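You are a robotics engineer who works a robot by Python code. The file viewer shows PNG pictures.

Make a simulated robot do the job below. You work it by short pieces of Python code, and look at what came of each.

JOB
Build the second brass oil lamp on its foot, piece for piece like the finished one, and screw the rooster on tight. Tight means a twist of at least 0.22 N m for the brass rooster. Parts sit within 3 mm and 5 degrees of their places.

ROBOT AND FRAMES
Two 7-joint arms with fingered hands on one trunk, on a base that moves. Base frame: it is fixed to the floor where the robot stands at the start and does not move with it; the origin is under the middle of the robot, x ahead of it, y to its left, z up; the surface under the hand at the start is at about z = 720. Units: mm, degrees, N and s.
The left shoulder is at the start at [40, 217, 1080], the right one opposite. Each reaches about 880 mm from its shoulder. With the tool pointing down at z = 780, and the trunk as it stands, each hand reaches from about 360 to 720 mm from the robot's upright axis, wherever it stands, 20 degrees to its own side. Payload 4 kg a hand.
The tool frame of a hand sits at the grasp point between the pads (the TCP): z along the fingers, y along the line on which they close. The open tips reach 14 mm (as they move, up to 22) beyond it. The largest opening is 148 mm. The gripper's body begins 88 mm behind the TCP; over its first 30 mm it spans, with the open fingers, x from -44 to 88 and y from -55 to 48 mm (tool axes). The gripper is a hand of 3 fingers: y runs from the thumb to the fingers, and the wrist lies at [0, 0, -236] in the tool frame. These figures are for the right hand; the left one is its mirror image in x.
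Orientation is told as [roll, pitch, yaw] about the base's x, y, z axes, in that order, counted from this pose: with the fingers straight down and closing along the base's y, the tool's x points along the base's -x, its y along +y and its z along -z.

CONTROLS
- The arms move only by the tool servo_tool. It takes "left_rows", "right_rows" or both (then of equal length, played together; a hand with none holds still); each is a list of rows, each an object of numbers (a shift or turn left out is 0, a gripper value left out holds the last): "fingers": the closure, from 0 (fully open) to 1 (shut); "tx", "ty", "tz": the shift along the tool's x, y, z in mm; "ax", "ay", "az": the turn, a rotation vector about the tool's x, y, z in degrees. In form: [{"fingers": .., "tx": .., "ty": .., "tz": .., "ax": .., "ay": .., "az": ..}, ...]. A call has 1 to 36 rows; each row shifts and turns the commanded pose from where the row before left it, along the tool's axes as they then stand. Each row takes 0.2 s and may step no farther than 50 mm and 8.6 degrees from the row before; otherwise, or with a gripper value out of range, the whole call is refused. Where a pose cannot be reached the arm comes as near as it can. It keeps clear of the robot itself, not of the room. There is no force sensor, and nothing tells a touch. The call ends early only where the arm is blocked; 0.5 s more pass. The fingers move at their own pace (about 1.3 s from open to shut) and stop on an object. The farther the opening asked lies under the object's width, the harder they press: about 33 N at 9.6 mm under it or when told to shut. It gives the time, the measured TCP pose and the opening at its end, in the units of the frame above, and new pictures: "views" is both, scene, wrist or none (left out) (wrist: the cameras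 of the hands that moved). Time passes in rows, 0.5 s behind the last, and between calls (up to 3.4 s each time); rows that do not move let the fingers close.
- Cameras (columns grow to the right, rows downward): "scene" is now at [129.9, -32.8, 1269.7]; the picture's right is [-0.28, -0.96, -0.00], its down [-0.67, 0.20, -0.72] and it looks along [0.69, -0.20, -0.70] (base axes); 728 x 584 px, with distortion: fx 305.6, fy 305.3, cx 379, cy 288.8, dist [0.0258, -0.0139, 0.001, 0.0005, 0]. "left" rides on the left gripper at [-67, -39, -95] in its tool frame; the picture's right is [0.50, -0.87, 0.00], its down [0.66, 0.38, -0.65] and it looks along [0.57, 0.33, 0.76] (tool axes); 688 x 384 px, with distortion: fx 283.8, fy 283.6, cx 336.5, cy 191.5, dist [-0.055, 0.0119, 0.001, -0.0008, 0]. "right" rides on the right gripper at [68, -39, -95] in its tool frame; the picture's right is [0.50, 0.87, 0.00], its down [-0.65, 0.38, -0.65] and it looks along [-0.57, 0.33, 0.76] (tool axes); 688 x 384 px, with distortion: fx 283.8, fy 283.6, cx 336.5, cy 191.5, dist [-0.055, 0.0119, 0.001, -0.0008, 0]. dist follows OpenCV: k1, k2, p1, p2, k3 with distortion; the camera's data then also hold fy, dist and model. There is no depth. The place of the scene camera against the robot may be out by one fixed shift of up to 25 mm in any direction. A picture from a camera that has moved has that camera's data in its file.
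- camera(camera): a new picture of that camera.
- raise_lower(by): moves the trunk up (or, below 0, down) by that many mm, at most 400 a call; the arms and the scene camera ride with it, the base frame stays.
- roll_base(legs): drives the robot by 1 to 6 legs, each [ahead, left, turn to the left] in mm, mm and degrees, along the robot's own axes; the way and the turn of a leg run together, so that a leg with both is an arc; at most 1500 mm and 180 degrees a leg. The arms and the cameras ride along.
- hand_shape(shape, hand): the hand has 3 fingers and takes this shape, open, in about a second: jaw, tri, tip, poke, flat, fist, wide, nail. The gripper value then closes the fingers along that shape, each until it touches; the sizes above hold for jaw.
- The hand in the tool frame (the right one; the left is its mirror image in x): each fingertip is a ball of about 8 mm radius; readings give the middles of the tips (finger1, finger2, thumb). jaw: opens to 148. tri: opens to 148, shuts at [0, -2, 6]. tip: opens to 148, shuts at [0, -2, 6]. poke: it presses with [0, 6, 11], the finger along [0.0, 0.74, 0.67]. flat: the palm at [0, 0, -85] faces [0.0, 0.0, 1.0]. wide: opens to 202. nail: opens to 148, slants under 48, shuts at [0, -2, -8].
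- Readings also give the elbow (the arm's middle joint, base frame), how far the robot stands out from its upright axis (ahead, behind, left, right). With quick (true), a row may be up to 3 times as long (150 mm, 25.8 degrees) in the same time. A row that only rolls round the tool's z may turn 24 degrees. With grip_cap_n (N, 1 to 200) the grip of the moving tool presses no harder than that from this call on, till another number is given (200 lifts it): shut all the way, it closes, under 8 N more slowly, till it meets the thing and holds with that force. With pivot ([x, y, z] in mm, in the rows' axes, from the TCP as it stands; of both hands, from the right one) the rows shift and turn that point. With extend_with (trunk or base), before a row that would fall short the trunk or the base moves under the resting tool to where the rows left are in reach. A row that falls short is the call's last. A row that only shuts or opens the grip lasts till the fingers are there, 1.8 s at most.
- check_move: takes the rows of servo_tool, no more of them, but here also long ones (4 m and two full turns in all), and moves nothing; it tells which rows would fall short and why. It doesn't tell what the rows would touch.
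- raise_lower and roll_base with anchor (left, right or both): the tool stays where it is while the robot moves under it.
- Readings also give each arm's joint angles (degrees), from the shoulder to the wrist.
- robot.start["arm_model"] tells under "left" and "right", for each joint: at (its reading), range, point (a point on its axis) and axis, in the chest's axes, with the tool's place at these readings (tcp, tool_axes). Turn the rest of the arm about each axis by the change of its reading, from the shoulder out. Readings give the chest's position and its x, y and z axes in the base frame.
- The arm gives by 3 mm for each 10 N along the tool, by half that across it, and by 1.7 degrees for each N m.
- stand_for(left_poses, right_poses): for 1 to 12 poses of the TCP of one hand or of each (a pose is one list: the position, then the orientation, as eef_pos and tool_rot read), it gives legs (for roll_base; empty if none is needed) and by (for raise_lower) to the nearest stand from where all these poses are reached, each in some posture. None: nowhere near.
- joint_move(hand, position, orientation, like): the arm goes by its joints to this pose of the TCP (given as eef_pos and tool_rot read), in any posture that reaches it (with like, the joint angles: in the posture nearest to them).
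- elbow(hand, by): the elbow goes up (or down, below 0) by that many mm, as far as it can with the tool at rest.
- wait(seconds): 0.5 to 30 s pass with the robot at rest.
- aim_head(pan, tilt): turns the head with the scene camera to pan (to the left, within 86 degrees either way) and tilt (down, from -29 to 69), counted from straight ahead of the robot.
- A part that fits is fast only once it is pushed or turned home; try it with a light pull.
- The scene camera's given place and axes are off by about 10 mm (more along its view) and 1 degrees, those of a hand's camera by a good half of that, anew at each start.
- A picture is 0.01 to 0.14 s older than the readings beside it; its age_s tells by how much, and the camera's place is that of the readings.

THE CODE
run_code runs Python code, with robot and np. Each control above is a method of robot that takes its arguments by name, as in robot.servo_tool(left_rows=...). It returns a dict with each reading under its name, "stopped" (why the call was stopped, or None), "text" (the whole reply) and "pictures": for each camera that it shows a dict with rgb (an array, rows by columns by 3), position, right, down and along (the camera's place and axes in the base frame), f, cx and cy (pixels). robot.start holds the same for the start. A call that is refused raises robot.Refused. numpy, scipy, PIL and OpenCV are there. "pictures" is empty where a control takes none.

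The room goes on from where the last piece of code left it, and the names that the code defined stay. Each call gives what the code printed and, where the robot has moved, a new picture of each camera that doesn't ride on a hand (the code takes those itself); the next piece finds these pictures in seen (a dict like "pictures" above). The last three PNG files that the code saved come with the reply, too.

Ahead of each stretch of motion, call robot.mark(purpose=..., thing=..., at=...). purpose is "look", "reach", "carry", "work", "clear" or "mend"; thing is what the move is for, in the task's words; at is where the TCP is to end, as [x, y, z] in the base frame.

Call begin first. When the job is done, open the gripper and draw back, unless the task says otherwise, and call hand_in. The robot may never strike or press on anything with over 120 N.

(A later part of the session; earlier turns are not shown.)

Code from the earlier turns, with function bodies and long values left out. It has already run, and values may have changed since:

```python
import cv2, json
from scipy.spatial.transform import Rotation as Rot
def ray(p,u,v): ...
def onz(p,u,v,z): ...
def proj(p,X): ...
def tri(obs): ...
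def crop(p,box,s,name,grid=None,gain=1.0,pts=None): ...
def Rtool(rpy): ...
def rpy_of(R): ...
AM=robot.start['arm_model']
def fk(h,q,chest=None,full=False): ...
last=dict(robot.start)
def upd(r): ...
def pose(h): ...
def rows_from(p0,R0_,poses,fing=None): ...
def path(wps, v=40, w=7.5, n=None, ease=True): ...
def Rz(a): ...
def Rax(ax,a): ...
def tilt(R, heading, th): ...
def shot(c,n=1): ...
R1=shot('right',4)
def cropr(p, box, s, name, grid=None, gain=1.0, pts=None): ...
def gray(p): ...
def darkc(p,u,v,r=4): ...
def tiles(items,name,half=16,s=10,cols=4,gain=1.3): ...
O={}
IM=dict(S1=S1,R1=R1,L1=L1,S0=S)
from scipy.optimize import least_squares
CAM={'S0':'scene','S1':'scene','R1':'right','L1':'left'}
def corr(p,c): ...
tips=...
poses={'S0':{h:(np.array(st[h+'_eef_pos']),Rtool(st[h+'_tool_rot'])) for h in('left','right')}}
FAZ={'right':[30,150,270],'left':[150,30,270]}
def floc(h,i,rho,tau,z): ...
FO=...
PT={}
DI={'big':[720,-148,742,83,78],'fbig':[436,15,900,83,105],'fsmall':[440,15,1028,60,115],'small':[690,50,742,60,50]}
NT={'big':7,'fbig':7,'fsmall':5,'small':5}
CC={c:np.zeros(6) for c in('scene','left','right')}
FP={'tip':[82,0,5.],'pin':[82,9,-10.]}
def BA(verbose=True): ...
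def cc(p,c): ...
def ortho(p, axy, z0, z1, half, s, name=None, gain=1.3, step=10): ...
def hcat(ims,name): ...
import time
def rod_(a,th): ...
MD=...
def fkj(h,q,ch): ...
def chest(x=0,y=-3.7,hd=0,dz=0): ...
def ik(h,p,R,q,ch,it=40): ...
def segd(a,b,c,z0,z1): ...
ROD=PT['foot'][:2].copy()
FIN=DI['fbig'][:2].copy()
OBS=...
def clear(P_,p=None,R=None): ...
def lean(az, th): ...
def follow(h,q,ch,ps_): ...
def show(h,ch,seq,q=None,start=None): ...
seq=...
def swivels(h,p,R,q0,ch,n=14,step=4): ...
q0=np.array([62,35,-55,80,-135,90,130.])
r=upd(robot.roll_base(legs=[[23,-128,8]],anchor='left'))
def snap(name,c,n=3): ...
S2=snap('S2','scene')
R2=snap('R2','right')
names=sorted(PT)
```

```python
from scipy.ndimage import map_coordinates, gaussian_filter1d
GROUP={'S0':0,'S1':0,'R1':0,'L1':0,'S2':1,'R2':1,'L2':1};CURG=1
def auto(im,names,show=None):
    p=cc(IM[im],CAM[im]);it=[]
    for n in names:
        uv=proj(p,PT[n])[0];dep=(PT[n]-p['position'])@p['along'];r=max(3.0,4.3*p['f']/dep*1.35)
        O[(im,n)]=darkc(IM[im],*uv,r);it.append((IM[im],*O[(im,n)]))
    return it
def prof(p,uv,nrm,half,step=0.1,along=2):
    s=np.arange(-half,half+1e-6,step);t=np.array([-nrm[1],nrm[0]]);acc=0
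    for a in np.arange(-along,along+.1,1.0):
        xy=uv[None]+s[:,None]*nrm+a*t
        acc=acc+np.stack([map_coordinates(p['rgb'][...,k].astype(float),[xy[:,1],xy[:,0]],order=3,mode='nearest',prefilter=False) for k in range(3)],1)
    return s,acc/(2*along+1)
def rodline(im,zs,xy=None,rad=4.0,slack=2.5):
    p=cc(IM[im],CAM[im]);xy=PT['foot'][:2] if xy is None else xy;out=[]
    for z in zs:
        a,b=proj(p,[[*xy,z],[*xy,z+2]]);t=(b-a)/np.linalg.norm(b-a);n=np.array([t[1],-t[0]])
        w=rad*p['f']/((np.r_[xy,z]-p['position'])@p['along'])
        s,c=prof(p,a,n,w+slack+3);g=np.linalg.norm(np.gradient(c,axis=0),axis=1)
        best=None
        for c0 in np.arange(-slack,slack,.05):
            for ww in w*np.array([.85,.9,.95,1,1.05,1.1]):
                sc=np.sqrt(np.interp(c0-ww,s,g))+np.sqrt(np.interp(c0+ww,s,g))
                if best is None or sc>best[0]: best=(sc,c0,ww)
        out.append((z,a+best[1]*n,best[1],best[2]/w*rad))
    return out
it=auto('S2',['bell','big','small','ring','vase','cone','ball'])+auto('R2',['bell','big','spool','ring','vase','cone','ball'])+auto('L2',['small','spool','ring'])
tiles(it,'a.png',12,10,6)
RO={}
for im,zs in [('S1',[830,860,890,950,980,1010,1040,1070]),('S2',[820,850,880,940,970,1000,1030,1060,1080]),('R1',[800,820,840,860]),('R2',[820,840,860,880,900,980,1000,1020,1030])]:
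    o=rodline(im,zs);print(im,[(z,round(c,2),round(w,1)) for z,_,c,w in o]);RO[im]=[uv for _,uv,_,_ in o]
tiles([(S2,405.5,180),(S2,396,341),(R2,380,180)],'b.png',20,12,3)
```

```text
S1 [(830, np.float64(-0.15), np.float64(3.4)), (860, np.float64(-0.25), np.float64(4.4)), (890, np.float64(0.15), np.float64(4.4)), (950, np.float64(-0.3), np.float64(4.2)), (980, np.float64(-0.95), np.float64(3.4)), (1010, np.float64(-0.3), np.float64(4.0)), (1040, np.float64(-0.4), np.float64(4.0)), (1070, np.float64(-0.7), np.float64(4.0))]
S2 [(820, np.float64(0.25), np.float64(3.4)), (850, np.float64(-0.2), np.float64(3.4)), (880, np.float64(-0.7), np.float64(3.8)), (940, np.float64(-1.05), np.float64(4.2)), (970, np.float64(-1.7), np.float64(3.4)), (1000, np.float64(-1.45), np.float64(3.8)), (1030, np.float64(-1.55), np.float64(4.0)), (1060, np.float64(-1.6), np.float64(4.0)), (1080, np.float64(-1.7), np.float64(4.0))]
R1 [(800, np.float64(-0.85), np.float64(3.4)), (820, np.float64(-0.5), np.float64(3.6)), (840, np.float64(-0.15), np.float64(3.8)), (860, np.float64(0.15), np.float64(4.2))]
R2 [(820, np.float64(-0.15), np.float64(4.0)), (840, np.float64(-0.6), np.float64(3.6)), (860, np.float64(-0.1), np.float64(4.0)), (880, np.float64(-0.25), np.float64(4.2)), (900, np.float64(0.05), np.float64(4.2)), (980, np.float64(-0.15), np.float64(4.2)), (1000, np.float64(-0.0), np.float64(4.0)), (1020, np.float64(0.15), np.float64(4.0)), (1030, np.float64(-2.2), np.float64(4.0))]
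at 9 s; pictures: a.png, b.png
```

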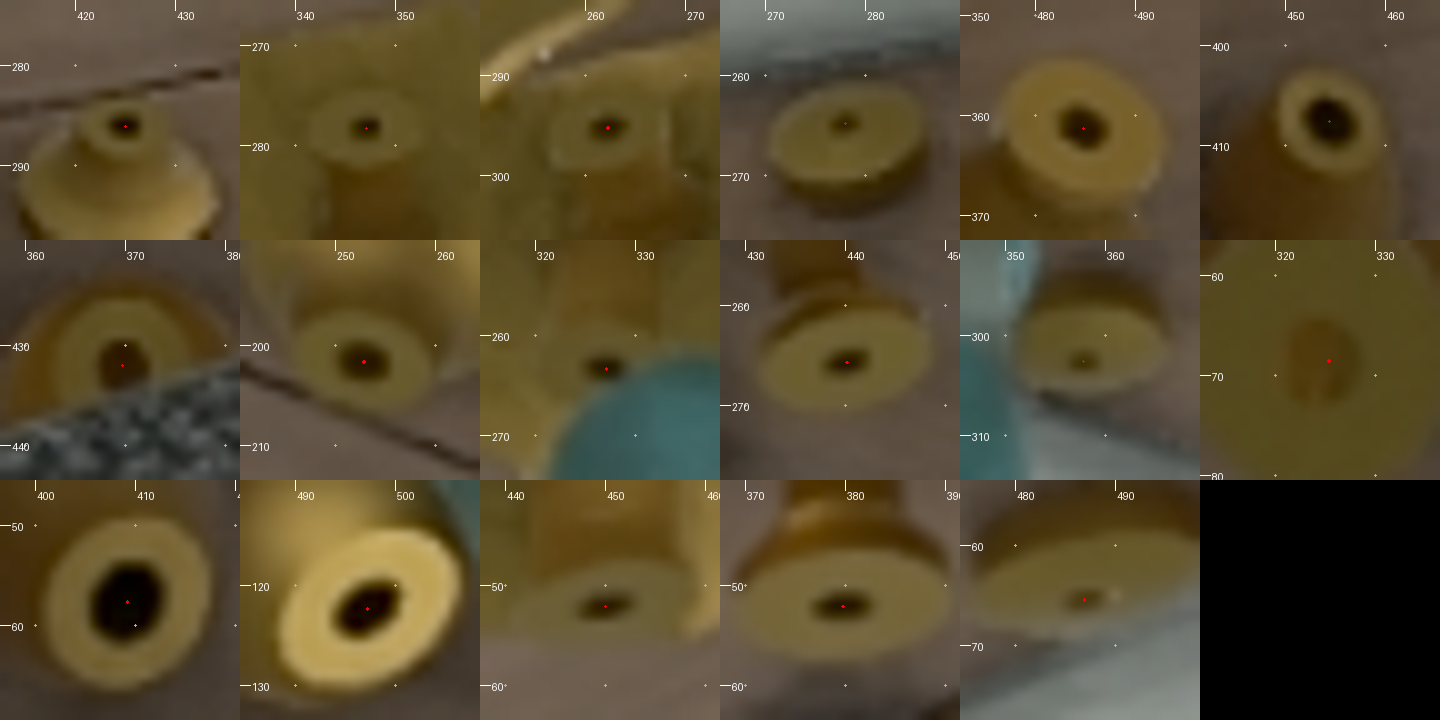

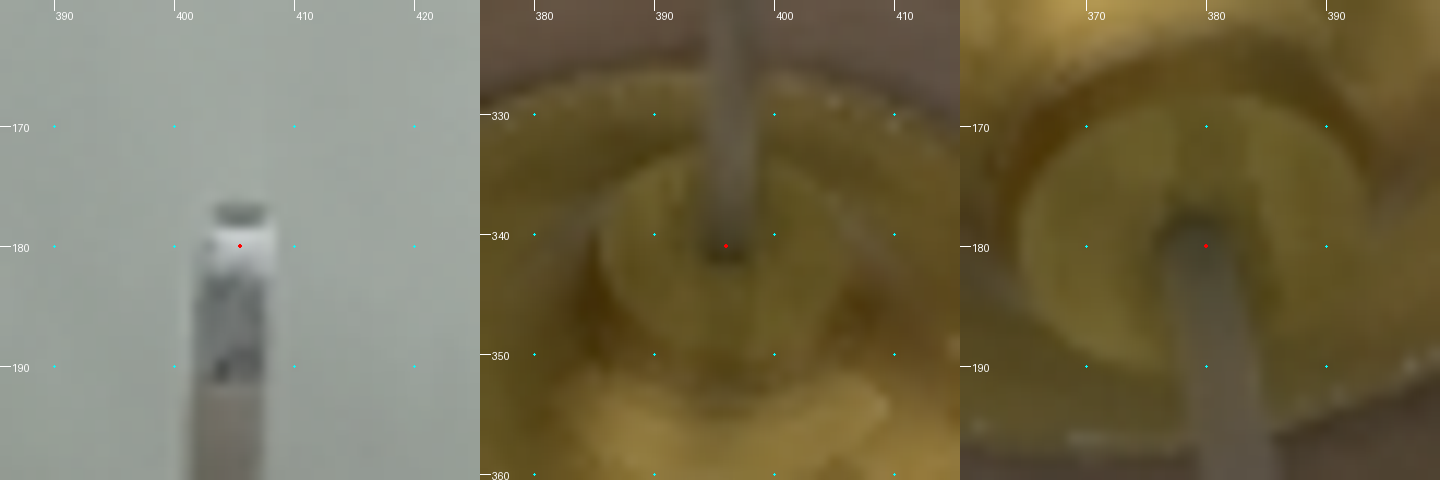

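```python
del O[('S2','ball')];O[('R2','vase')]=(324.5,68.7);O[('S2','foot')]=(396.1,341.3);O[('R2','foot')]=(379.3,179.0)
O[('S2','tip')]=(405.6,177.2);O[('S1','tip')]=(428.8,157.0);PT['tip']=np.r_[ROD,1102]
RO['R2']=RO['R2'][:-1];RO['S1']=[RO['S1'][i] for i in(1,2,3,5,6,7)];RO['S2']=RO['S2'][2:4]+RO['S2'][5:];RO['R1']=RO['R1'][2:]
GO={0:np.zeros(3)};EE={}
def gcorr(p,g):
    R=Rz(g[2]);q=dict(p);c=np.array([0,-100,0.]);q['position']=R@(np.array(p['position'])-c)+c+np.r_[g[:2],0]
    for k in('right','down','along'): q[k]=R@np.array(p[k])
    return q
from scipy.sparse import lil_matrix
def BA(verbose=True):
    names=sorted(PT);dn=sorted(DI);cn=['scene','left','right'];ims=sorted(set(k[0] for k in O)|set(f[0] for f in FO)|set(RO));gs=sorted(set(GROUP[k] for k in ims)-{CURG})
    x0=np.concatenate([CC[c] for c in cn]+[PT[n] for n in names]+[DI[d] for d in dn]+[FP['tip'],FP['pin']]+[EE.get(k,np.zeros(6)) for k in ims]+[GO.get(g,np.zeros(3)) for g in gs])
    def unpack(x):
        i=0;C={};
        for c in cn: C[c]=x[i:i+6];i+=6
        Pn={}
        for n in names: Pn[n]=x[i:i+3];i+=3
        D={}
        for d in dn: D[d]=x[i:i+5];i+=5
        F={'tip':x[i:i+3],'pin':x[i+3:i+6]};i+=6
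        E={k:x[i+6*j:i+6*j+6] for j,k in enumerate(ims)};i+=6*len(ims)
        G={g:x[i+3*j:i+3*j+3] for j,g in enumerate(gs)};G[CURG]=np.zeros(3)
        return C,Pn,D,F,E,G
    rays={k:np.array([cv2.undistortPointsIter(np.array([[uv]],float),np.array([[IM[k]['f'],0,IM[k]['cx']],[0,IM[k]['fy'],IM[k]['cy']],[0,0,1]]),np.array(IM[k]['dist'],float),None,None,(3,100,1e-10))[0,0].tolist()+[1] for uv in l]) for k,l in RO.items()}
    byim={k:[n for (i,n) in O if i==k] for k in ims}
    def res(x,lab=None):
        C,Pn,D,F,E,G=unpack(x);I0={k:corr(IM[k],C[CAM[k]]+E[k]) for k in ims};I={k:(gcorr(I0[k],G[GROUP[k]]) if GROUP[k]!=CURG else I0[k]) for k in ims};r=[]
        def add(n,e,s):
            r.extend(np.atleast_1d(e)/s)
            if lab is not None: lab.append((n,np.round(e,2)))
        for k in ims:
            if byim[k]:
                pr=proj(I[k],[Pn[n] for n in byim[k]])
                for n,uv in zip(byim[k],pr): add((k,n),uv-O[(k,n)],0.3)
        for k,ry in rays.items():
            p=I[k];nn=np.cross(Pn['foot']-p['position'],Pn['tip']-p['position']);nn/=np.linalg.norm(nn)
            add((k,'rod'),ry@np.stack([p['right'],p['down'],p['along']])@nn*p['f'],0.4)
        add('vert',Pn['tip'][:2]-Pn['foot'][:2],0.2)
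        for d in dn:
            cx,cy,z,rad,ph=D[d];a=np.radians(ph+360/NT[d]*np.arange(NT[d]));X=np.stack([cx+rad*np.cos(a),cy+rad*np.sin(a),z+0*a],1)
            for im,l in tips[d].items():
                pr=proj(I[im],X)
                for uv in l:
                    e=pr-uv;add((d,im),e[np.argmin((e**2).sum(1))],1.0)
        for d in('big','small'):
            if d in Pn: add(('c',d),D[d][:2]-Pn[d][:2],0.2)
        add('cf',D['fbig'][:2]-D['fsmall'][:2],0.3);add('r',D['fbig'][3]-D['big'][3],.5);add('r',D['fsmall'][3]-D['small'][3],.5);add('z',D['big'][2]-D['small'][2],1.5)
        for im,h,i,kind,s,uv,sg in FO:
            q,Q=poses[im][h];f=F[kind];add((im,h,i,kind),proj(I0[im],q+Q@floc(h,i,f[0],s*f[1],f[2]))[0]-uv,sg*1.5)
        add('F',F['tip']-[82,0,5.5],np.array([1,1,1.]));add('F',F['pin']-[82,9,-10],5)
        add('cs',C['scene'],np.array([15,15,15,.8,.8,.8]))
        for c in cn[1:]: add(c,C[c],np.array([3,3,4,.5,.5,.5]))
        for k in ims: r.extend(E[k]/np.array([.25,.25,.25,.08,.08,.08]))
        for g in gs: r.extend(G[g]/np.array([2,2,.3]))
        return np.array(r)
    s=least_squares(res,x0,loss='soft_l1',f_scale=2,max_nfev=15,x_scale='jac')
    C,Pn,D,F,E,G=unpack(s.x);CC.update(C);PT.update(Pn);DI.update(D);FP.update(F);EE.update(E);GO.update(G)
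    sd=np.sqrt(np.diag(np.linalg.inv(s.jac.T@s.jac)));sC,sP,*_=unpack(sd)
    if verbose:
        lab=[];res(s.x,lab)
        print('cost %.1f'%s.cost,[(n,e.tolist()) for n,e in lab if isinstance(n,tuple) and np.abs(e).max()>(0.6 if (n in O or n[1]=='rod') else 2.5)])
        for c in cn: print(c,C[c].round(2),sC[c].round(2))
        for n in names: print(n,Pn[n].round(1),sP[n].round(1))
        print(G,F)
t0=time.time();BA();print(time.time()-t0)
```

```text
cost 48.9 [(('R1', 'ring'), [1.22, 1.67]), (('S0', 'left', 1, 'tip'), [3.98, -0.74]), (('L1', 'left', 0, 'tip'), [3.51, -0.33]), (('R1', 'right', 0, 'tip'), [-2.6, 1.07])]
scene [ 2.44 18.96 -1.89  0.66  0.42  0.85] [0.92 1.2  1.36 0.14 0.11 0.1 ]
left [ 1.41 -1.28 -5.82  0.3  -0.05  0.12] [0.48 0.86 1.16 0.15 0.12 0.13]
right [-1.36 -0.37 -3.85  0.22  0.35  0.36] [0.46 0.87 1.08 0.13 0.12 0.11]
ball [ 347.7 -148.1  754.9] [0.8 0.7 1.1]
bell [ 670.2 -329.5  749. ] [1.5 1.  1.8]
big [ 718.6 -144.2  759.1] [1.3 1.  1.5]
cone [ 365.4 -295.4  753.1] [0.8 0.6 1.3]
foot [ 498.  -220.7  779. ] [0.7 0.7 1.3]
ring [832.2  33.4 733.8] [1.9 1.2 1.8]
small [695.6  56.  754.9] [1.3 1.  1.4]
spool [582.   22.6 770.9] [1.  1.  1.2]
tip [ 498.  -220.7 1102.1] [0.7 0.7 1.2]
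vase [ 424.6 -367.4  785.5] [0.8 0.7 1.4]
{0: array([-0.26581251, -0.82636791, -0.06195986]), 1: array([0., 0., 0.])} {'tip': array([ 8.38570684e+01, -7.20395921e-21,  5.96743325e+00]), 'pin': array([ 79.24012015,   5.75888754, -11.70136345])}
5.663590669631958
at 9 s; pictures: none, as the robot has not moved
```

```python
CMD={}
def mv(h,wps,f=None,v=45,w=8.0,n=None,ease=True,start=None,fspan=(0,1),quiet=False,check=True,**kw):
    p0,R0_=start if start is not None else pose(h)
    ps=path([(p0,R0_)]+[(np.array(p,float),R) for p,R in wps],v,w,n,ease);N=len(ps)
    fing=None
    if f is not None:
        f0=CMD.get(h,0.0);u=np.clip((np.arange(1,N+1)/N-fspan[0])/(fspan[1]-fspan[0]),0,1);fing=[None if x==0 else f0+(f-f0)*x for x in u]
    rows=rows_from(p0,R0_,ps,fing)
    if check:
        c=robot.check_move(**{h+'_rows':rows})
        if 'every row is in reach' not in c['text']: print(c['text']);raise RuntimeError('not in reach')
    r=upd(robot.servo_tool(**{h+'_rows':rows},**kw))
    if f is not None: CMD[h]=f
    if not quiet: rep(h,r,wps[-1])
    return r
def rep(h,r=None,goal=None):
    q,Q=pose(h)
    print('t',last['time'],'stop',r and r['stopped'],h,q,last[h+'_tool_rot'],'open',last[h+'_opening'],'tips',last[h+'_fingertips'],'q',last[h+'_joint angles'],'elb',last[h+'_elbow'],'chest',last['chest position'])
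    if goal is not None: print('  err',(q-np.array(goal[0])).round(1),Rot.from_matrix(Q@goal[1].T).as_rotvec(degrees=True).round(2))
def mark(purpose,thing,at): robot.mark(purpose=purpose,thing=thing,at=[round(float(x),1) for x in at])
RA=lean(255,27)
pb=np.r_[PT['bell'][:2],745+45]-RA@np.array([0,11.5,6])
print(pb)
mark('reach','the bell-shaped brass piece',pb)
r=mv('right',[([560,-365,915],lean(268,16)),(pb,RA)],f=0.70,fspan=(0,.85))
R3=snap('R3','right');S3=snap('S3','scene');GROUP.update(R3=1,S3=1)
crop(R3,(0,0,688,384),2,'a.png',None,1.2,proj(cc(R3,'right'),[PT[n] for n in sorted(PT)]))
crop(S3,(370,150,560,330),7,'b.png',10,1.2)
```

```text
[ 666.81353418 -342.06586125  790.1251484 ]
t 12.0 stop None right [ 666.  -341.2  792.4] [26.9, -0.2, -14.9] open 43.6 tips [[25.4, 15.4, 5.7], [-26.3, 14.5, 6.8], [-0.3, -29.8, 5.6]] q [63.2, 48.3, -56.5, 74.7, -118.9, 93.8, 103.9] elb [375.4, -551.8, 974.4] chest [35.4, -120.1, 1083.6]
  err [-0.8  0.9  2.3] [-0.15 -0.17  0.1 ]
at 12 s; pictures: scene, a.png, b.png
```

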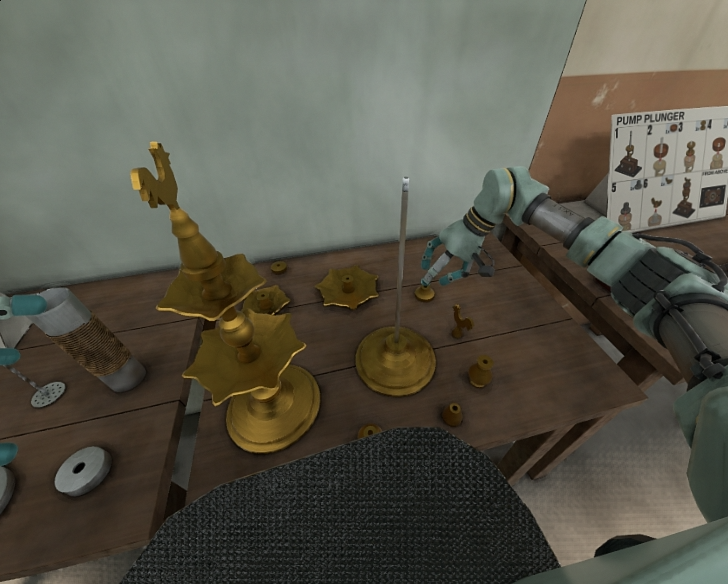

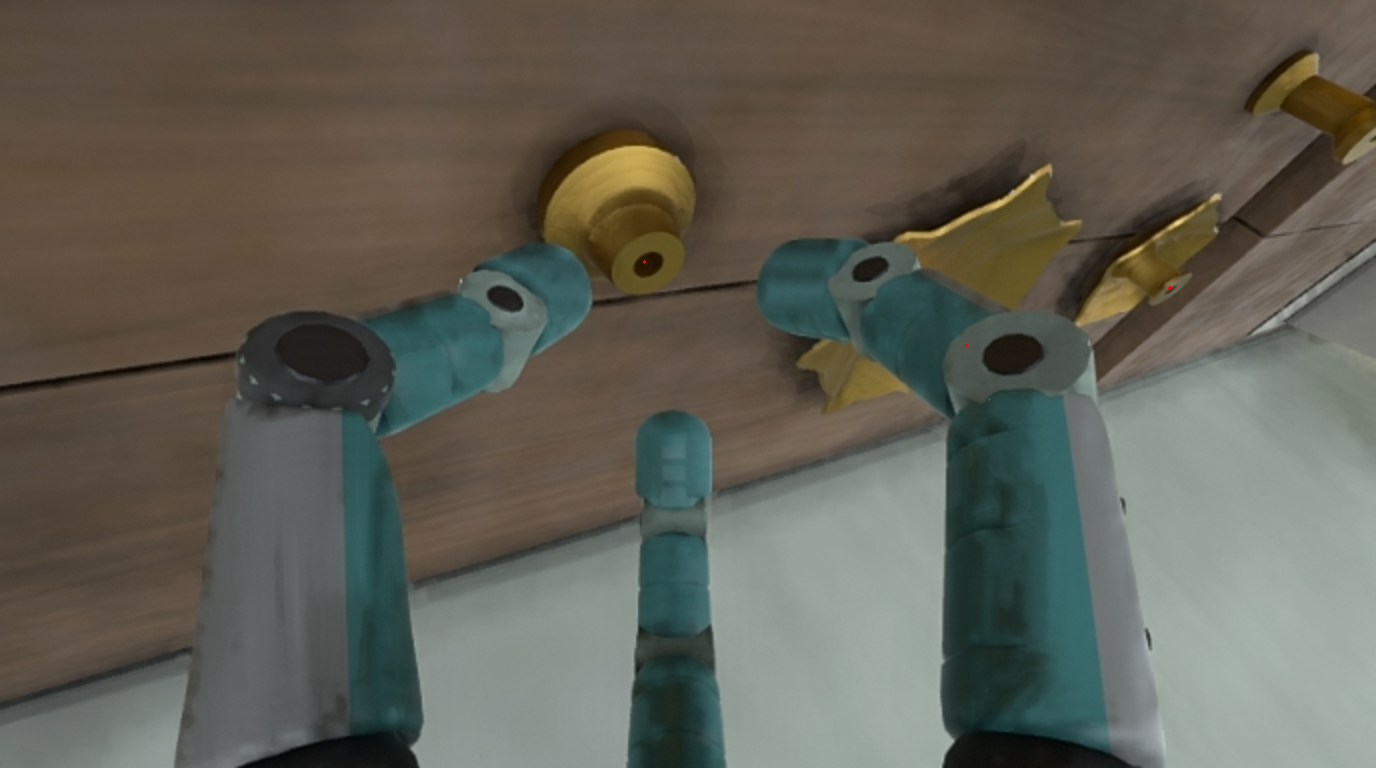

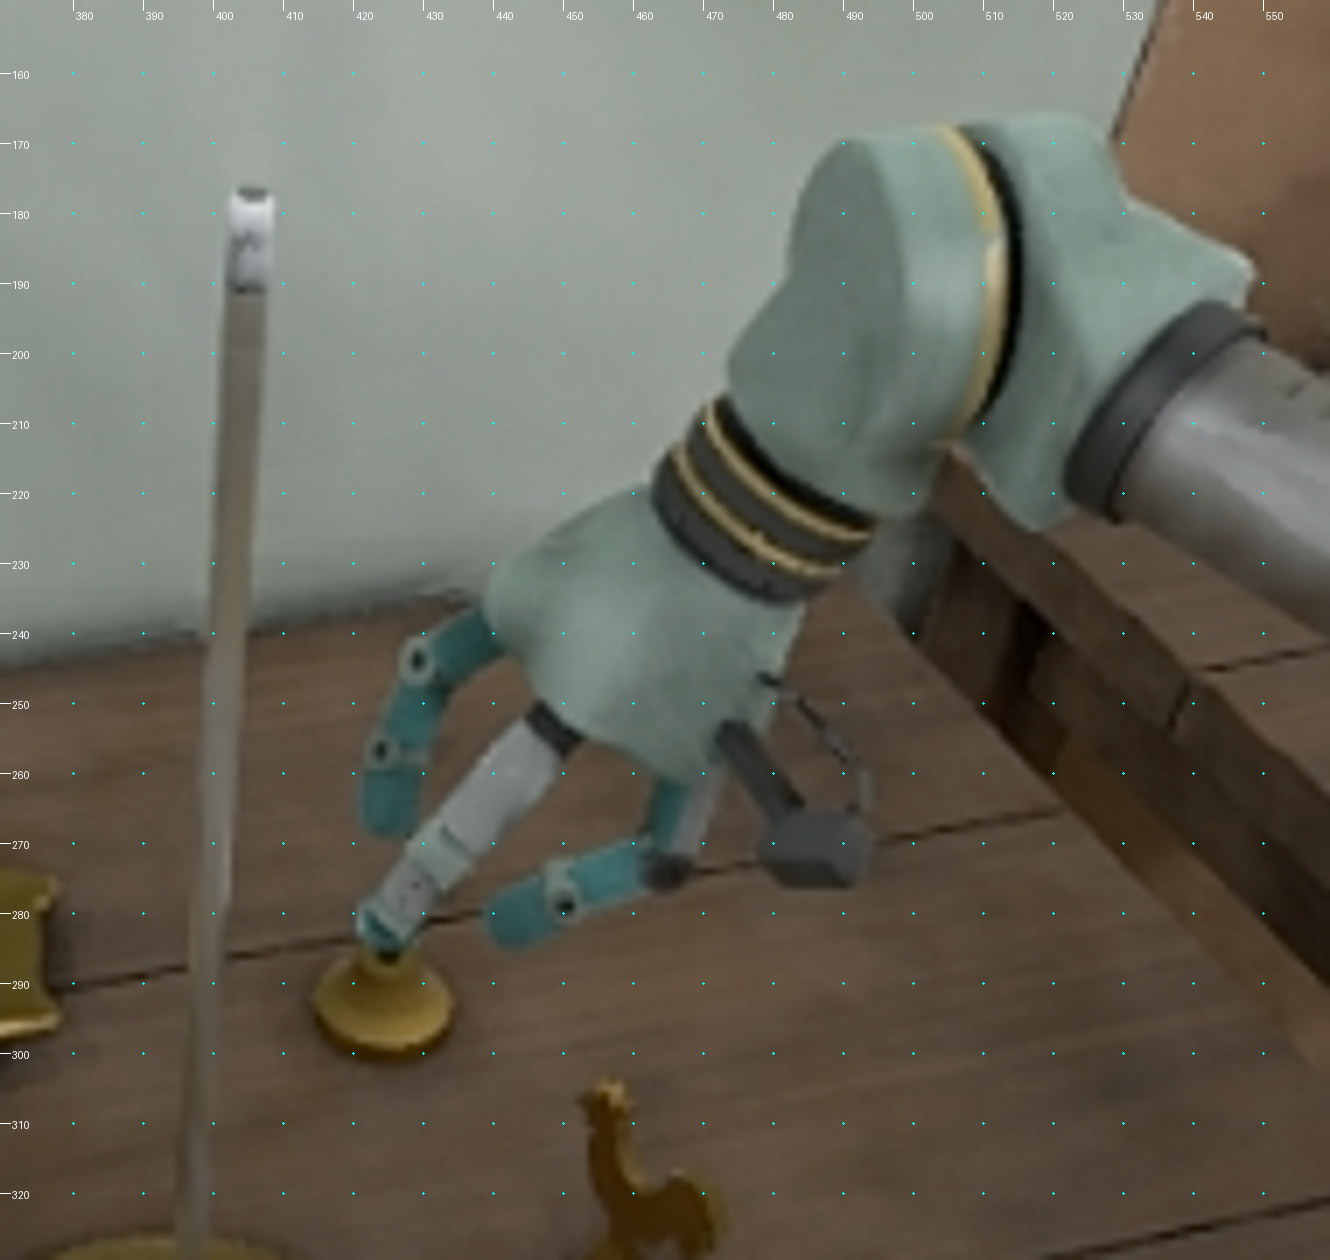

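```python
it=auto('R3',['bell','small'])+auto('S3',['big','small','ring','vase','cone'])
O[('S3','tip')]=(405.6,177.0)
o=rodline('S3',[880,940,1000,1030,1060,1080]);RO['S3']=[uv for _,uv,_,_ in o]
BA()
def cp(im): return corr(IM[im],CC[CAM[im]]+EE.get(im,np.zeros(6)))
def rings(p,base,axis,prof_,n=48):
    axis=np.array(axis,float);e1=np.cross(axis,[1,0,0]);e1/=np.linalg.norm(e1);e2=np.cross(axis,e1);a=np.linspace(0,2*np.pi,n,endpoint=False)
    return np.vstack([proj(p,np.array(base)+h*axis+r*(np.outer(np.cos(a),e1)+np.outer(np.sin(a),e2))) for r,h in prof_])
b=PT['bell'];ZT=720
pts=rings(cp('R3'),[b[0],b[1],b[2]-30],[0,0,1],[(4.3,30),(11,30),(13,20),(24,8),(21,0)])
im1=crop(R3,(255,50,365,160),7,None,10,1.4,pts);im2=crop(R3,(255,50,365,160),7,None,None,1.6)
hcat([im1,im2],'a.png')
```

```text
cost 60.8 [(('R1', 'ring'), [1.39, 1.68]), (('S3', 'rod'), [-0.66, 0.01, 0.13, 0.11, 0.03, 0.02]), (('S0', 'left', 1, 'tip'), [4.49, -1.02]), (('L1', 'left', 0, 'tip'), [3.9, -0.84]), (('R1', 'right', 0, 'tip'), [-2.67, 0.95])]
scene [ 2.14 18.56 -3.53  0.68  0.42  0.79] [0.89 1.15 1.24 0.12 0.1  0.09]
left [ 1.31 -0.61 -7.39  0.24  0.03  0.08] [0.48 0.83 1.05 0.13 0.11 0.12]
right [-1.66  0.39 -5.27  0.21  0.45  0.4 ] [0.45 0.83 0.98 0.11 0.11 0.1 ]
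ball [ 347.5 -147.8  755.9] [0.8 0.7 0.9]
bell [ 669.6 -329.2  751.3] [1.1 0.7 1. ]
big [ 719.1 -143.7  759.8] [1.1 0.8 1.1]
cone [ 365.3 -295.5  754.2] [0.7 0.6 1.1]
foot [ 498.2 -220.5  779.9] [0.6 0.6 1. ]
ring [832.8  34.7 734.4] [1.5 1.1 1.2]
small [696.6  56.6 754.8] [1. 1. 1.]
spool [582.2  23.6 771.6] [0.8 0.9 0.9]
tip [ 498.3 -220.5 1103.5] [0.7 0.6 1. ]
vase [ 424.7 -367.5  786.5] [0.7 0.6 1.2]
{0: array([-0.08828756, -0.70146126, -0.0592548 ]), 1: array([0., 0., 0.])} {'tip': array([ 8.42382370e+01, -4.25820883e-21,  5.12555927e+00]), 'pin': array([ 79.69422041,   5.65479223, -12.69258132])}
at 12 s; pictures: a.png
```

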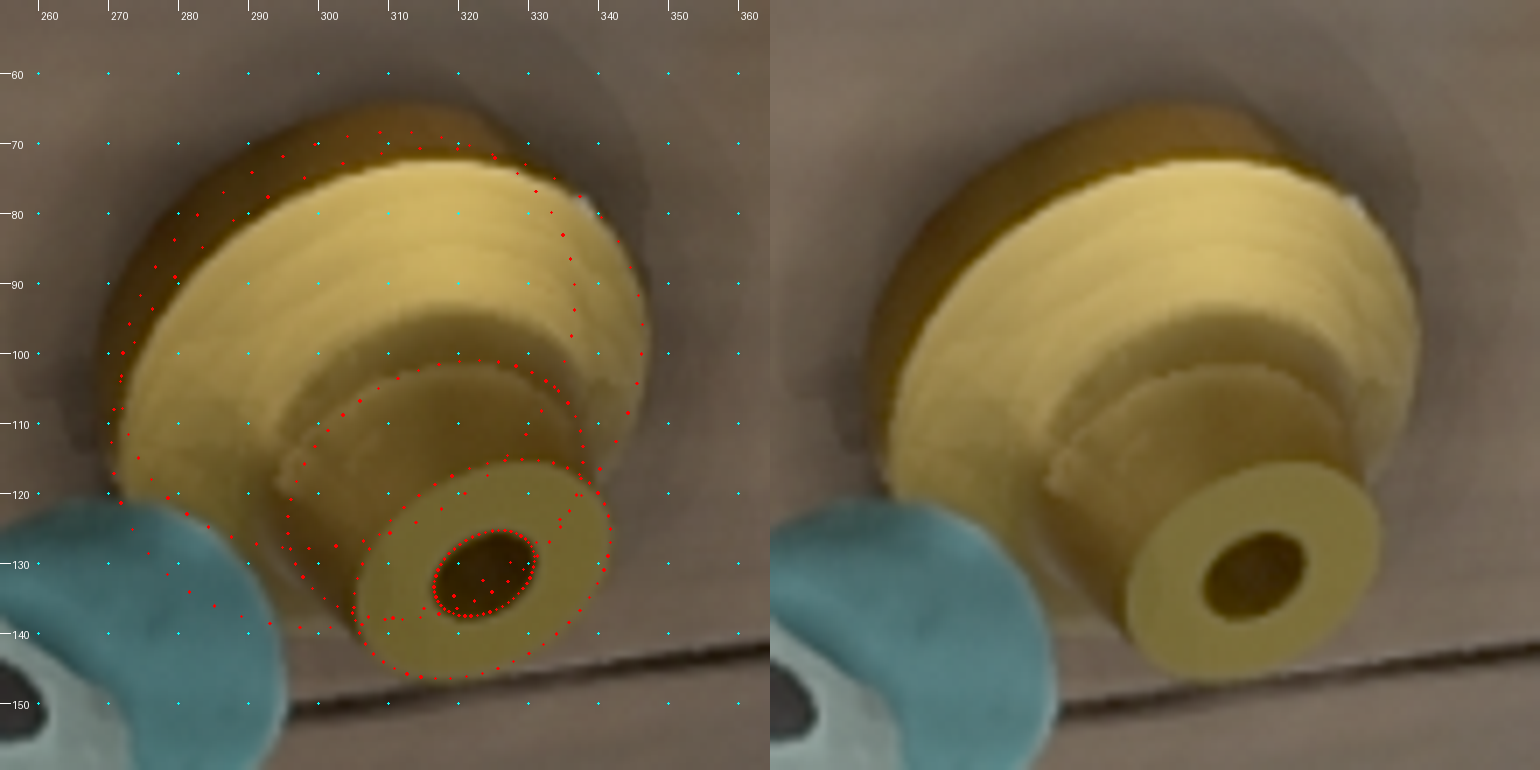

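```python
r=robot.camera(camera='right');print(r['text']);print(r['pictures']['right']['position'],R3['position'])
q,Q=pose('right');print(Q.T@(R3['position']-q), Q.T@R3['along'],Q.T@R3['right'])
q,Q=poses['R2']['right'];print(Q.T@(R2['position']-q), Q.T@R2['along'],Q.T@R2['right'])
q,Q=poses['R1']['right'];print(Q.T@(R1['position']-q), Q.T@R1['along'],Q.T@R1['right'])
```

```text
taken
[ 581.  -398.3  859.4] [ 581.  -398.3  859.4]
[ 67.22539962 -38.28135754 -94.81399322] [-0.565567    0.32653553  0.75724971] [0.5012068  0.86528997 0.00127305]
[ 68.50889777 -38.89021773 -95.26143968] [-0.56752952  0.32686379  0.75572356] [0.50113785 0.86536708 0.00184931]
[ 66.40032905 -37.9156577  -95.28425475] [-0.56494825  0.32898421  0.75671513] [5.03708526e-01 8.63922179e-01 4.79137508e-04]
at 12 s; pictures: none, as the robot has not moved
```

```python
def mount(h):
    sx=1 if h=='right' else -1
    a=np.array([-sx*0.866025*0.6542,0.5*0.6542,0.7563]);a/=np.linalg.norm(a);r=np.array([.5,sx*0.866025,0]);d=np.cross(a,r)
    return np.array([sx*67.5,-39.0,-95.2]),np.stack([r,d,a],1)
def cpose(h,p=None):
    if p is None: p=robot.camera(camera=h)['pictures'][h]
    A=np.stack([p['right'],p['down'],p['along']],1);U,_,Vt=np.linalg.svd(A);A=U@Vt;t,M=mount(h);Q=A@M.T
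    return np.array(p['position'])-Q@t,Q
for k in ['R1','R2','R3','L1','L2']:
    h=CAM[k];q,Q=cpose(h,IM[k]);q2,Q2=poses[k][h];print(k,(q-q2).round(1),Rot.from_matrix(Q@Q2.T).as_rotvec(degrees=True).round(2),EE[k].round(2))
def go(h,wps,**kw):
    r=mv(h,wps,start=cpose(h),quiet=True,**kw);rep(h,r);q,Q=cpose(h)
    print('  cam-pose',q.round(1),'err',(q-np.array(wps[-1][0])).round(1),Rot.from_matrix(Q@wps[-1][1].T).as_rotvec(degrees=True).round(2));return r
def udir(az): return np.array([np.cos(np.radians(az)),np.sin(np.radians(az)),0])
ZT=720.5
pin=np.r_[PT['bell'][:2],ZT+24.5]+2.2*udir(255)
pg=pin-RA@np.array([0,11.6,6]);print(pg,pg+RA@np.array([0,-26,6]))
mark('reach','the bell-shaped brass piece',pg)
r=go('right',[(pg+[0,0,1.5],RA)],f=0.745,v=14,fspan=(0,.5))
GROUP.update(R4=1,S4=1);R4=snap('R4','right')
crop(R4,(200,70,480,300),5,'a.png',10,1.3,proj(cc(R4,'right'),[PT['bell']]+[cpose('right')[0]+cpose('right')[1]@np.array(t) for t in last['right_fingertips']]))
```

```text
R1 [0.9 1.3 0. ] [-0.04  0.02  0.24] [ 0.06 -0.01  0.   -0.01 -0.03 -0.02]
R2 [-0.9 -0.   0.1] [-0.05 -0.11  0.07] [-0.05  0.05  0.12  0.04 -0.05 -0.07]
R3 [ 0.4  0.7 -0.2] [-0.1   0.02  0.09] [-0.02 -0.03 -0.14 -0.03  0.11  0.11]
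L1 [-0.8  0.7  0.7] [ 0.02 -0.06  0.01] [ 0.02 -0.07 -0.04  0.07 -0.   -0.01]
L2 [-0.1  0.1 -0.9] [-0.03  0.08 -0.12] [-0.01  0.06  0.02 -0.06  0.    0.01]
[ 665.64590571 -343.91554414  745.07974935] [ 660.35506814 -363.66121879  727.92995721]
t 13.4 stop None right [ 666.6 -346.5  745.6] [27.2, 0.0, -14.9] open 36.8 tips [[23.7, 13.2, 6.0], [-22.6, 14.6, 5.6], [-0.6, -26.1, 6.2]] q [58.6, 47.0, -55.8, 70.7, -117.8, 88.8, 101.2] elb [371.6, -542.8, 957.2] chest [35.0, -120.0, 1083.6]
  cam-pose [ 666.2 -345.3  745.6] err [ 0.6 -1.4 -1. ] [ 0.09 -0.13  0.09]
at 13 s; pictures: scene, a.png
```

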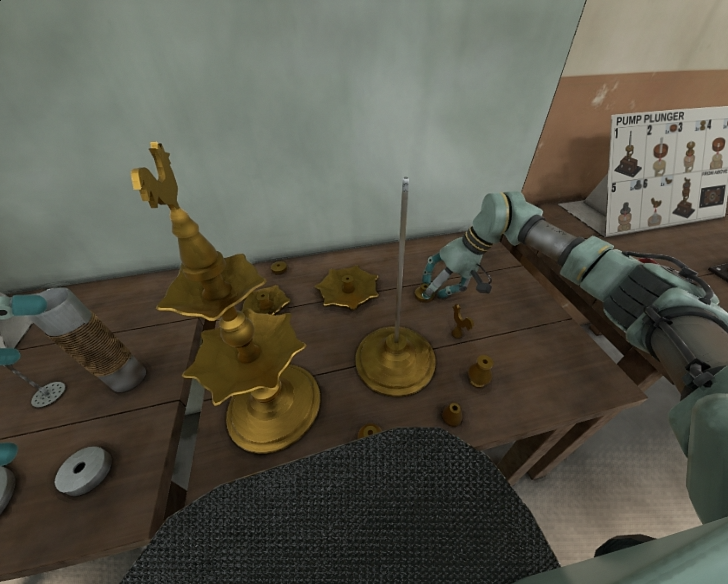

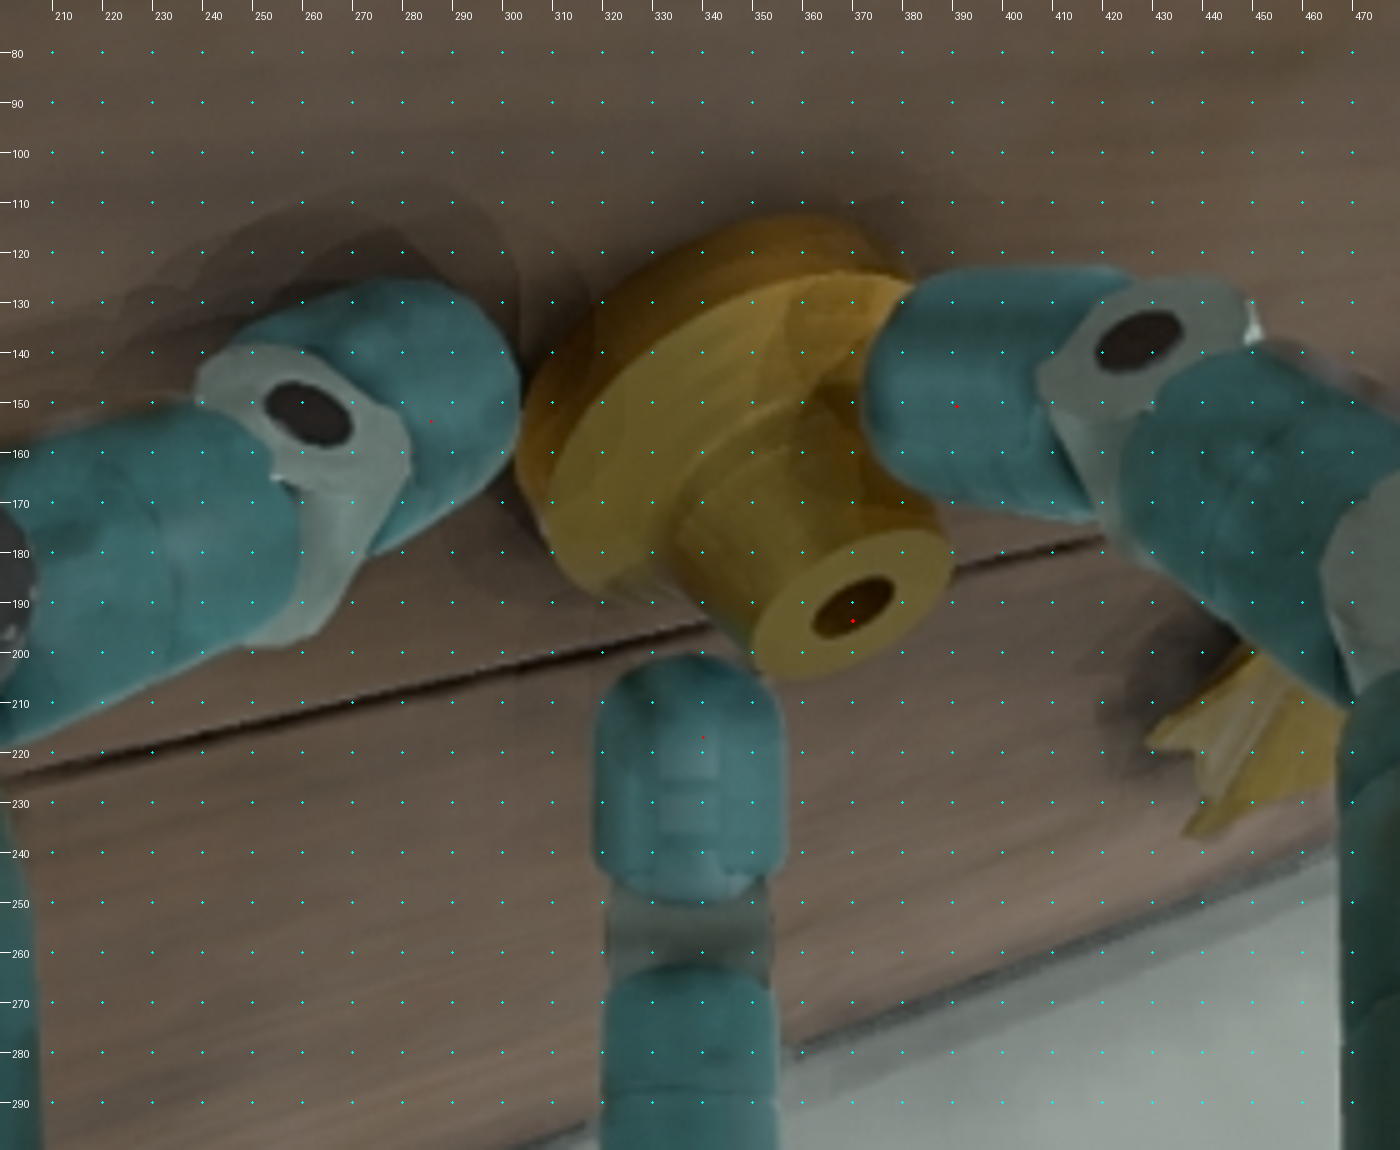

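```python
from scipy.ndimage import spline_filter
def toolcam(h):
    t,M=mount(h);p=dict(IM['R1' if h=='right' else 'L1']);p['position']=t;p['right'],p['down'],p['along']=M.T;return corr(p,CC[h])
def onfinger(h,i,uv,tau):
    o,d=ray(toolcam(h),*uv);a=np.radians(FAZ[h][i]);e=np.array([np.cos(a),np.sin(a),0]);t=np.array([-np.sin(a),np.cos(a),0]);s=np.sign(o@t)*tau
    X=o+d*(s-o@t)/(d@t);return round(X@e,1),round(X[2],1)
for tau in(7,9):
    print(tau,'R4',onfinger('right',0,(427.3,138),tau),onfinger('right',2,(261.3,152.4),tau),'R3',onfinger('right',0,(435,134),tau),onfinger('right',2,(252.5,149),tau),onfinger('right',0,(506.5,177),tau+1.5),onfinger('right',2,(161,177),tau+1.5),
      'open',onfinger('right',0,(540,98.5),tau),onfinger('right',2,(130.3,98.6),tau),onfinger('right',0,(564,174),tau+1.5))
def frame(axis):
    axis=np.array(axis,float)/np.linalg.norm(axis);e1=np.cross([0,1,0],axis);e1/=np.linalg.norm(e1);return e1,np.cross(axis,e1),axis
def model_pts(cam,base,axis,M,step=2.0):
    # M: dict(prof=[(h,r)..], circ=[(h,r)..]); returns samples (h,r,angle,tangent kind)
    e1,e2,ax=frame(axis);c=cam['position']-base;cl=np.array([c@e1,c@e2,c@ax]);out=[]
    for j,(h,r) in enumerate(M['circ']):
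        for a in np.linspace(0,2*np.pi,max(16,int(2*np.pi*r/step)),endpoint=False): out.append((h,r,a,0.0,j))
    pr=np.array(M['prof'],float);D=np.hypot(cl[0],cl[1]);a0=np.arctan2(cl[1],cl[0])
    for (h0,r0),(h1,r1) in zip(pr[:-1],pr[1:]):
        if h1-h0<0.5: continue
        if 'limb' in M and not any(lo<=(h0+h1)/2<=hi for lo,hi in M['limb']): continue
        k=(r1-r0)/(h1-h0);n=max(1,int((h1-h0)/step*1.5))
        for t in (np.arange(n)+.5)/n:
            h=h0+t*(h1-h0);r=r0+t*(r1-r0);cs=(r+k*(cl[2]-h))/D
            if abs(cs)<1:
                for s in(1,-1): out.append((h,r,a0+s*np.arccos(cs),k,-1))
    S_=np.array(out);X=np.stack([S_[:,1]*np.cos(S_[:,2]),S_[:,1]*np.sin(S_[:,2]),S_[:,0]],1)
    d=cl-X;d/=np.linalg.norm(d,axis=1)[:,None];t=np.arange(0.7,90,0.7);Y=X[:,None]+t[None,:,None]*d[:,None]
    rr_=np.interp(Y[...,2],pr[:,0],pr[:,1],left=-1,right=-1);vis=~((np.hypot(Y[...,0],Y[...,1])<rr_-0.25)&(Y[...,2]<pr[-1,0]-.05)&(Y[...,2]>pr[0,0]+.05)).any(1)
    return S_[vis]
def w3(S_,base,axis,dh=0,dr=0):
    e1,e2,ax=frame(axis);return base+np.outer((S_[:,1]+dr)*np.cos(S_[:,2]),e1)+np.outer((S_[:,1]+dr)*np.sin(S_[:,2]),e2)+np.outer(S_[:,0]+dh,ax)
def fingercaps(h,q,Q,rho=None,extra=2.0):
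    caps=[]
    for i in range(3):
        r=np.hypot(*last[h+'_fingertips'][i][:2]) if rho is None else rho;z=last[h+'_fingertips'][i][2] if rho is None else 6
        kn=np.interp(r,[10,30,82],[44,56,80])
        pts=[floc(h,i,r,0,z),floc(h,i,kn,0,np.interp(r,[10,30,82],[-28,-33,-42])),floc(h,i,38,0,-88)]
        for a,b in zip(pts[:-1],pts[1:]):
            for t in np.linspace(0,1,12): caps.append((q+Q@(a+t*(b-a)),9.2+extra+(2 if a is pts[1] else 2*t)))
    return caps
def unoccluded(cam,X,caps):
    ok=np.ones(len(X),bool);o=cam['position'];d=X-o;Ln=np.linalg.norm(d,axis=1);d=d/Ln[:,None]
    for c,r in caps:
        t=np.clip(d@(c-o),0,Ln+4);ok&=np.linalg.norm(o+d*t[:,None]-c,axis=1)>r
    return ok
def edges(cam,S_,base,axis,search):
    if '_sp' not in cam: cam['_sp']=[spline_filter(cv2.GaussianBlur(np.sqrt(cam['rgb'][...,k].astype(np.float32)+5),(0,0),0.5).astype(float),3) for k in range(3)]
    uv=proj(cam,w3(S_,base,axis));S2=S_.copy();lim=S_[:,4]<0
    S2[~lim,2]+=0.01;S2[lim,0]+=0.1;S2[lim,1]+=0.1*S_[lim,3];t=proj(cam,w3(S2,base,axis))-uv;t/=np.linalg.norm(t,axis=1)[:,None]+1e-12;n=np.stack([t[:,1],-t[:,0]],1)
    s=np.arange(-search-.5,search+.51,.1);c=0
    for a in(-1,0,1):
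        xy=uv[:,None]+s[None,:,None]*n[:,None]+a*0.8*t[:,None];c=c+np.stack([map_coordinates(cam['_sp'][k],[xy[...,1],xy[...,0]],order=3,prefilter=False,mode='nearest') for k in range(3)],-1)/3
    g=np.linalg.norm(np.gradient(c,0.1,axis=1),axis=2);pk=(g[:,1:-1]>=g[:,:-2])&(g[:,1:-1]>=g[:,2:]);sc=np.where(pk,g[:,1:-1]*np.exp(-.5*(s[1:-1]/search)**2),0)
    j=sc.argmax(1)+1;st_=g[np.arange(len(g)),j]*(sc.max(1)>0);H,W=cam['rgb'].shape[:2];st_=st_*((uv[:,0]>3)&(uv[:,0]<W-4)&(uv[:,1]>3)&(uv[:,1]<H-4))
    return uv+s[j][:,None]*n,n,st_
def fitpose(views,M,base,axis=(0,0,1),free=(1,1,1,1,1),searches=(5,3,2,1.5,1.2),thr=0.25,shape=False,prior=None,draw=None,half=60,ref=None):
    # views: [(cam,caps)]
    base=np.array(base,float);axis=np.array(axis,float);free=np.array(free,bool);M={k:list(v) for k,v in M.items()};b0=base.copy();a0=axis/np.linalg.norm(axis)
    for se in searches:
        dat=[]
        for cam,caps in views:
            S_=model_pts(cam,base,axis,M);S_=S_[unoccluded(cam,w3(S_,base,axis),caps)]
            sc_=min(1,max(.45,cam['f']/np.linalg.norm(cam['position']-base)/2));e,n,s_=edges(cam,S_,base,axis,max(1.0,se*sc_));k=s_>thr;dat.append((cam,S_[k],e[k],n[k],np.minimum(s_[k]/0.6,1)))
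        nc=len(M['circ'])
        def un(x):
            d=np.zeros(5);d[free]=x[:free.sum()];e1,e2,ax=frame(axis);return base+d[:3],ax+np.radians(d[3])*e1+np.radians(d[4])*e2,(x[free.sum():].reshape(nc,2) if shape else np.zeros((nc,2)))
        def res(x):
            b,a,sh=un(x);sh=np.vstack([sh,[0,0]]);r=[w*((proj(cam,w3(S_,b,a,sh[S_[:,4].astype(int),0],sh[S_[:,4].astype(int),1]))-e)*n).sum(1)/0.3 for cam,S_,e,n,w in dat if len(S_)]
            if shape: r.append((sh[:-1]/np.array([[.01,1]]+[[1,1]]*(nc-1))).ravel())
            if prior is not None: r.append(np.r_[b-b0,np.degrees(a/np.linalg.norm(a)-a0)[:2]]/prior)
            return np.concatenate(r)
        s=least_squares(res,np.zeros(free.sum()+(2*nc if shape else 0)),loss='cauchy',f_scale=1.5,diff_step=None,x_scale=1.0)
        base,axis,sh=un(s.x);axis=axis/np.linalg.norm(axis)
        if shape:
            for j in range(nc):
                old=tuple(M['circ'][j]);new=(old[0]+sh[j,0],old[1]+sh[j,1]);M['circ'][j]=new;M['prof']=[new if tuple(x)==old else x for x in M['prof']]
    sd=np.sqrt(np.diag(np.linalg.pinv(s.jac.T@s.jac)))[:free.sum()]
    if draw:
        ims=[]
        for cam,S_,e,n,w in dat:
            c=proj(cam,base+axis*M['prof'][-1][0]/2)[0];hf=int(max(14,half*cam['f']/np.linalg.norm(cam['position']-base)/2));box=(int(c[0])-hf,int(c[1])-hf,int(c[0])+hf,int(c[1])+hf)
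            ims.append(crop(cam,box,(1400/max(2,len(dat)))/(2*hf),None,None,1.5,proj(cam,w3(S_,base,axis)) if len(S_) else None))
        hcat(ims,draw)
    return dict(base=base,axis=axis,M=M,sd=sd,rms=float(np.median(np.abs(s.fun))*0.3),n=[len(d[1]) for d in dat])
BELL=dict(prof=[(0,24),(8,24),(16.5,14.5),(20,13),(30,11.1)],circ=[(30,11.1),(30,4.3),(8,24),(0,24)],limb=[(0,8),(20,30)])
for k,rho in(('R3',29.8),('R4',26.4)):
    c=cc(IM[k],'right');f=fitpose([(c,fingercaps('right',*cpose('right',IM[k]),rho))],BELL,PT['bell']-[0,0,30],free=(1,1,1,0,0),shape=True,draw=k+'.png');print(k,f)
```

```text
7 R4 (np.float64(42.7), np.float64(-6.3)) (np.float64(36.8), np.float64(-11.1)) R3 (np.float64(45.8), np.float64(-6.0)) (np.float64(40.1), np.float64(-11.3)) (np.float64(56.3), np.float64(-40.8)) (np.float64(58.9), np.float64(-41.5)) open (np.float64(79.8), np.float64(-12.6)) (np.float64(80.9), np.float64(-12.8)) (np.float64(67.4), np.float64(-46.8))
9 R4 (np.float64(42.6), np.float64(-9.2)) (np.float64(37.0), np.float64(-13.9)) R3 (np.float64(45.6), np.float64(-8.9)) (np.float64(40.2), np.float64(-14.2)) (np.float64(55.8), np.float64(-42.7)) (np.float64(58.3), np.float64(-43.4)) open (np.float64(78.5), np.float64(-15.3)) (np.float64(79.7), np.float64(-15.5)) (np.float64(66.5), np.float64(-48.5))
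R3 {'base': array([ 671.48346976, -328.0775957 ,  719.31089446]), 'axis': array([0., 0., 1.]), 'M': {'prof': [(np.float64(-0.09015190263872061), np.float64(24.210077273995797)), (np.float64(8.761669002509219), np.float64(24.298231247535508)), (16.5, 14.5), (20, 13), (np.float64(29.998424220839603), np.float64(11.12770187865204))], 'circ': [(np.float64(29.998424220839603), np.float64(11.12770187865204)), (np.float64(30.006101047719604), np.float64(4.463315031423828)), (np.float64(8.761669002509219), np.float64(24.298231247535508)), (np.float64(-0.09015190263872061), np.float64(24.210077273995797))], 'limb': [(0, 8), (20, 30)]}, 'sd': array([0.27177228, 0.22295391, 0.33607893]), 'rms': 0.10153736006544006, 'n': [157]}
R4 {'base': array([ 669.72236948, -328.1483231 ,  719.73741583]), 'axis': array([0., 0., 1.]), 'M': {'prof': [(np.float64(0.10590822773151369), np.float64(23.6832789502452)), (np.float64(9.041387165618286), np.float64(23.784582621361718)), (16.5, 14.5), (20, 13), (np.float64(29.998979480005456), np.float64(10.95411230223367))], 'circ': [(np.float64(29.998979480005456), np.float64(10.95411230223367)), (np.float64(30.012263126565035), np.float64(4.357953930276231)), (np.float64(9.041387165618286), np.float64(23.784582621361718)), (np.float64(0.10590822773151369), np.float64(23.6832789502452))], 'limb': [(0, 8), (20, 30)]}, 'sd': array([0.25346358, 0.20391563, 0.17733364]), 'rms': 0.08582784489932735, 'n': [127]}
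at 13 s; pictures: R3.png, R4.png
```

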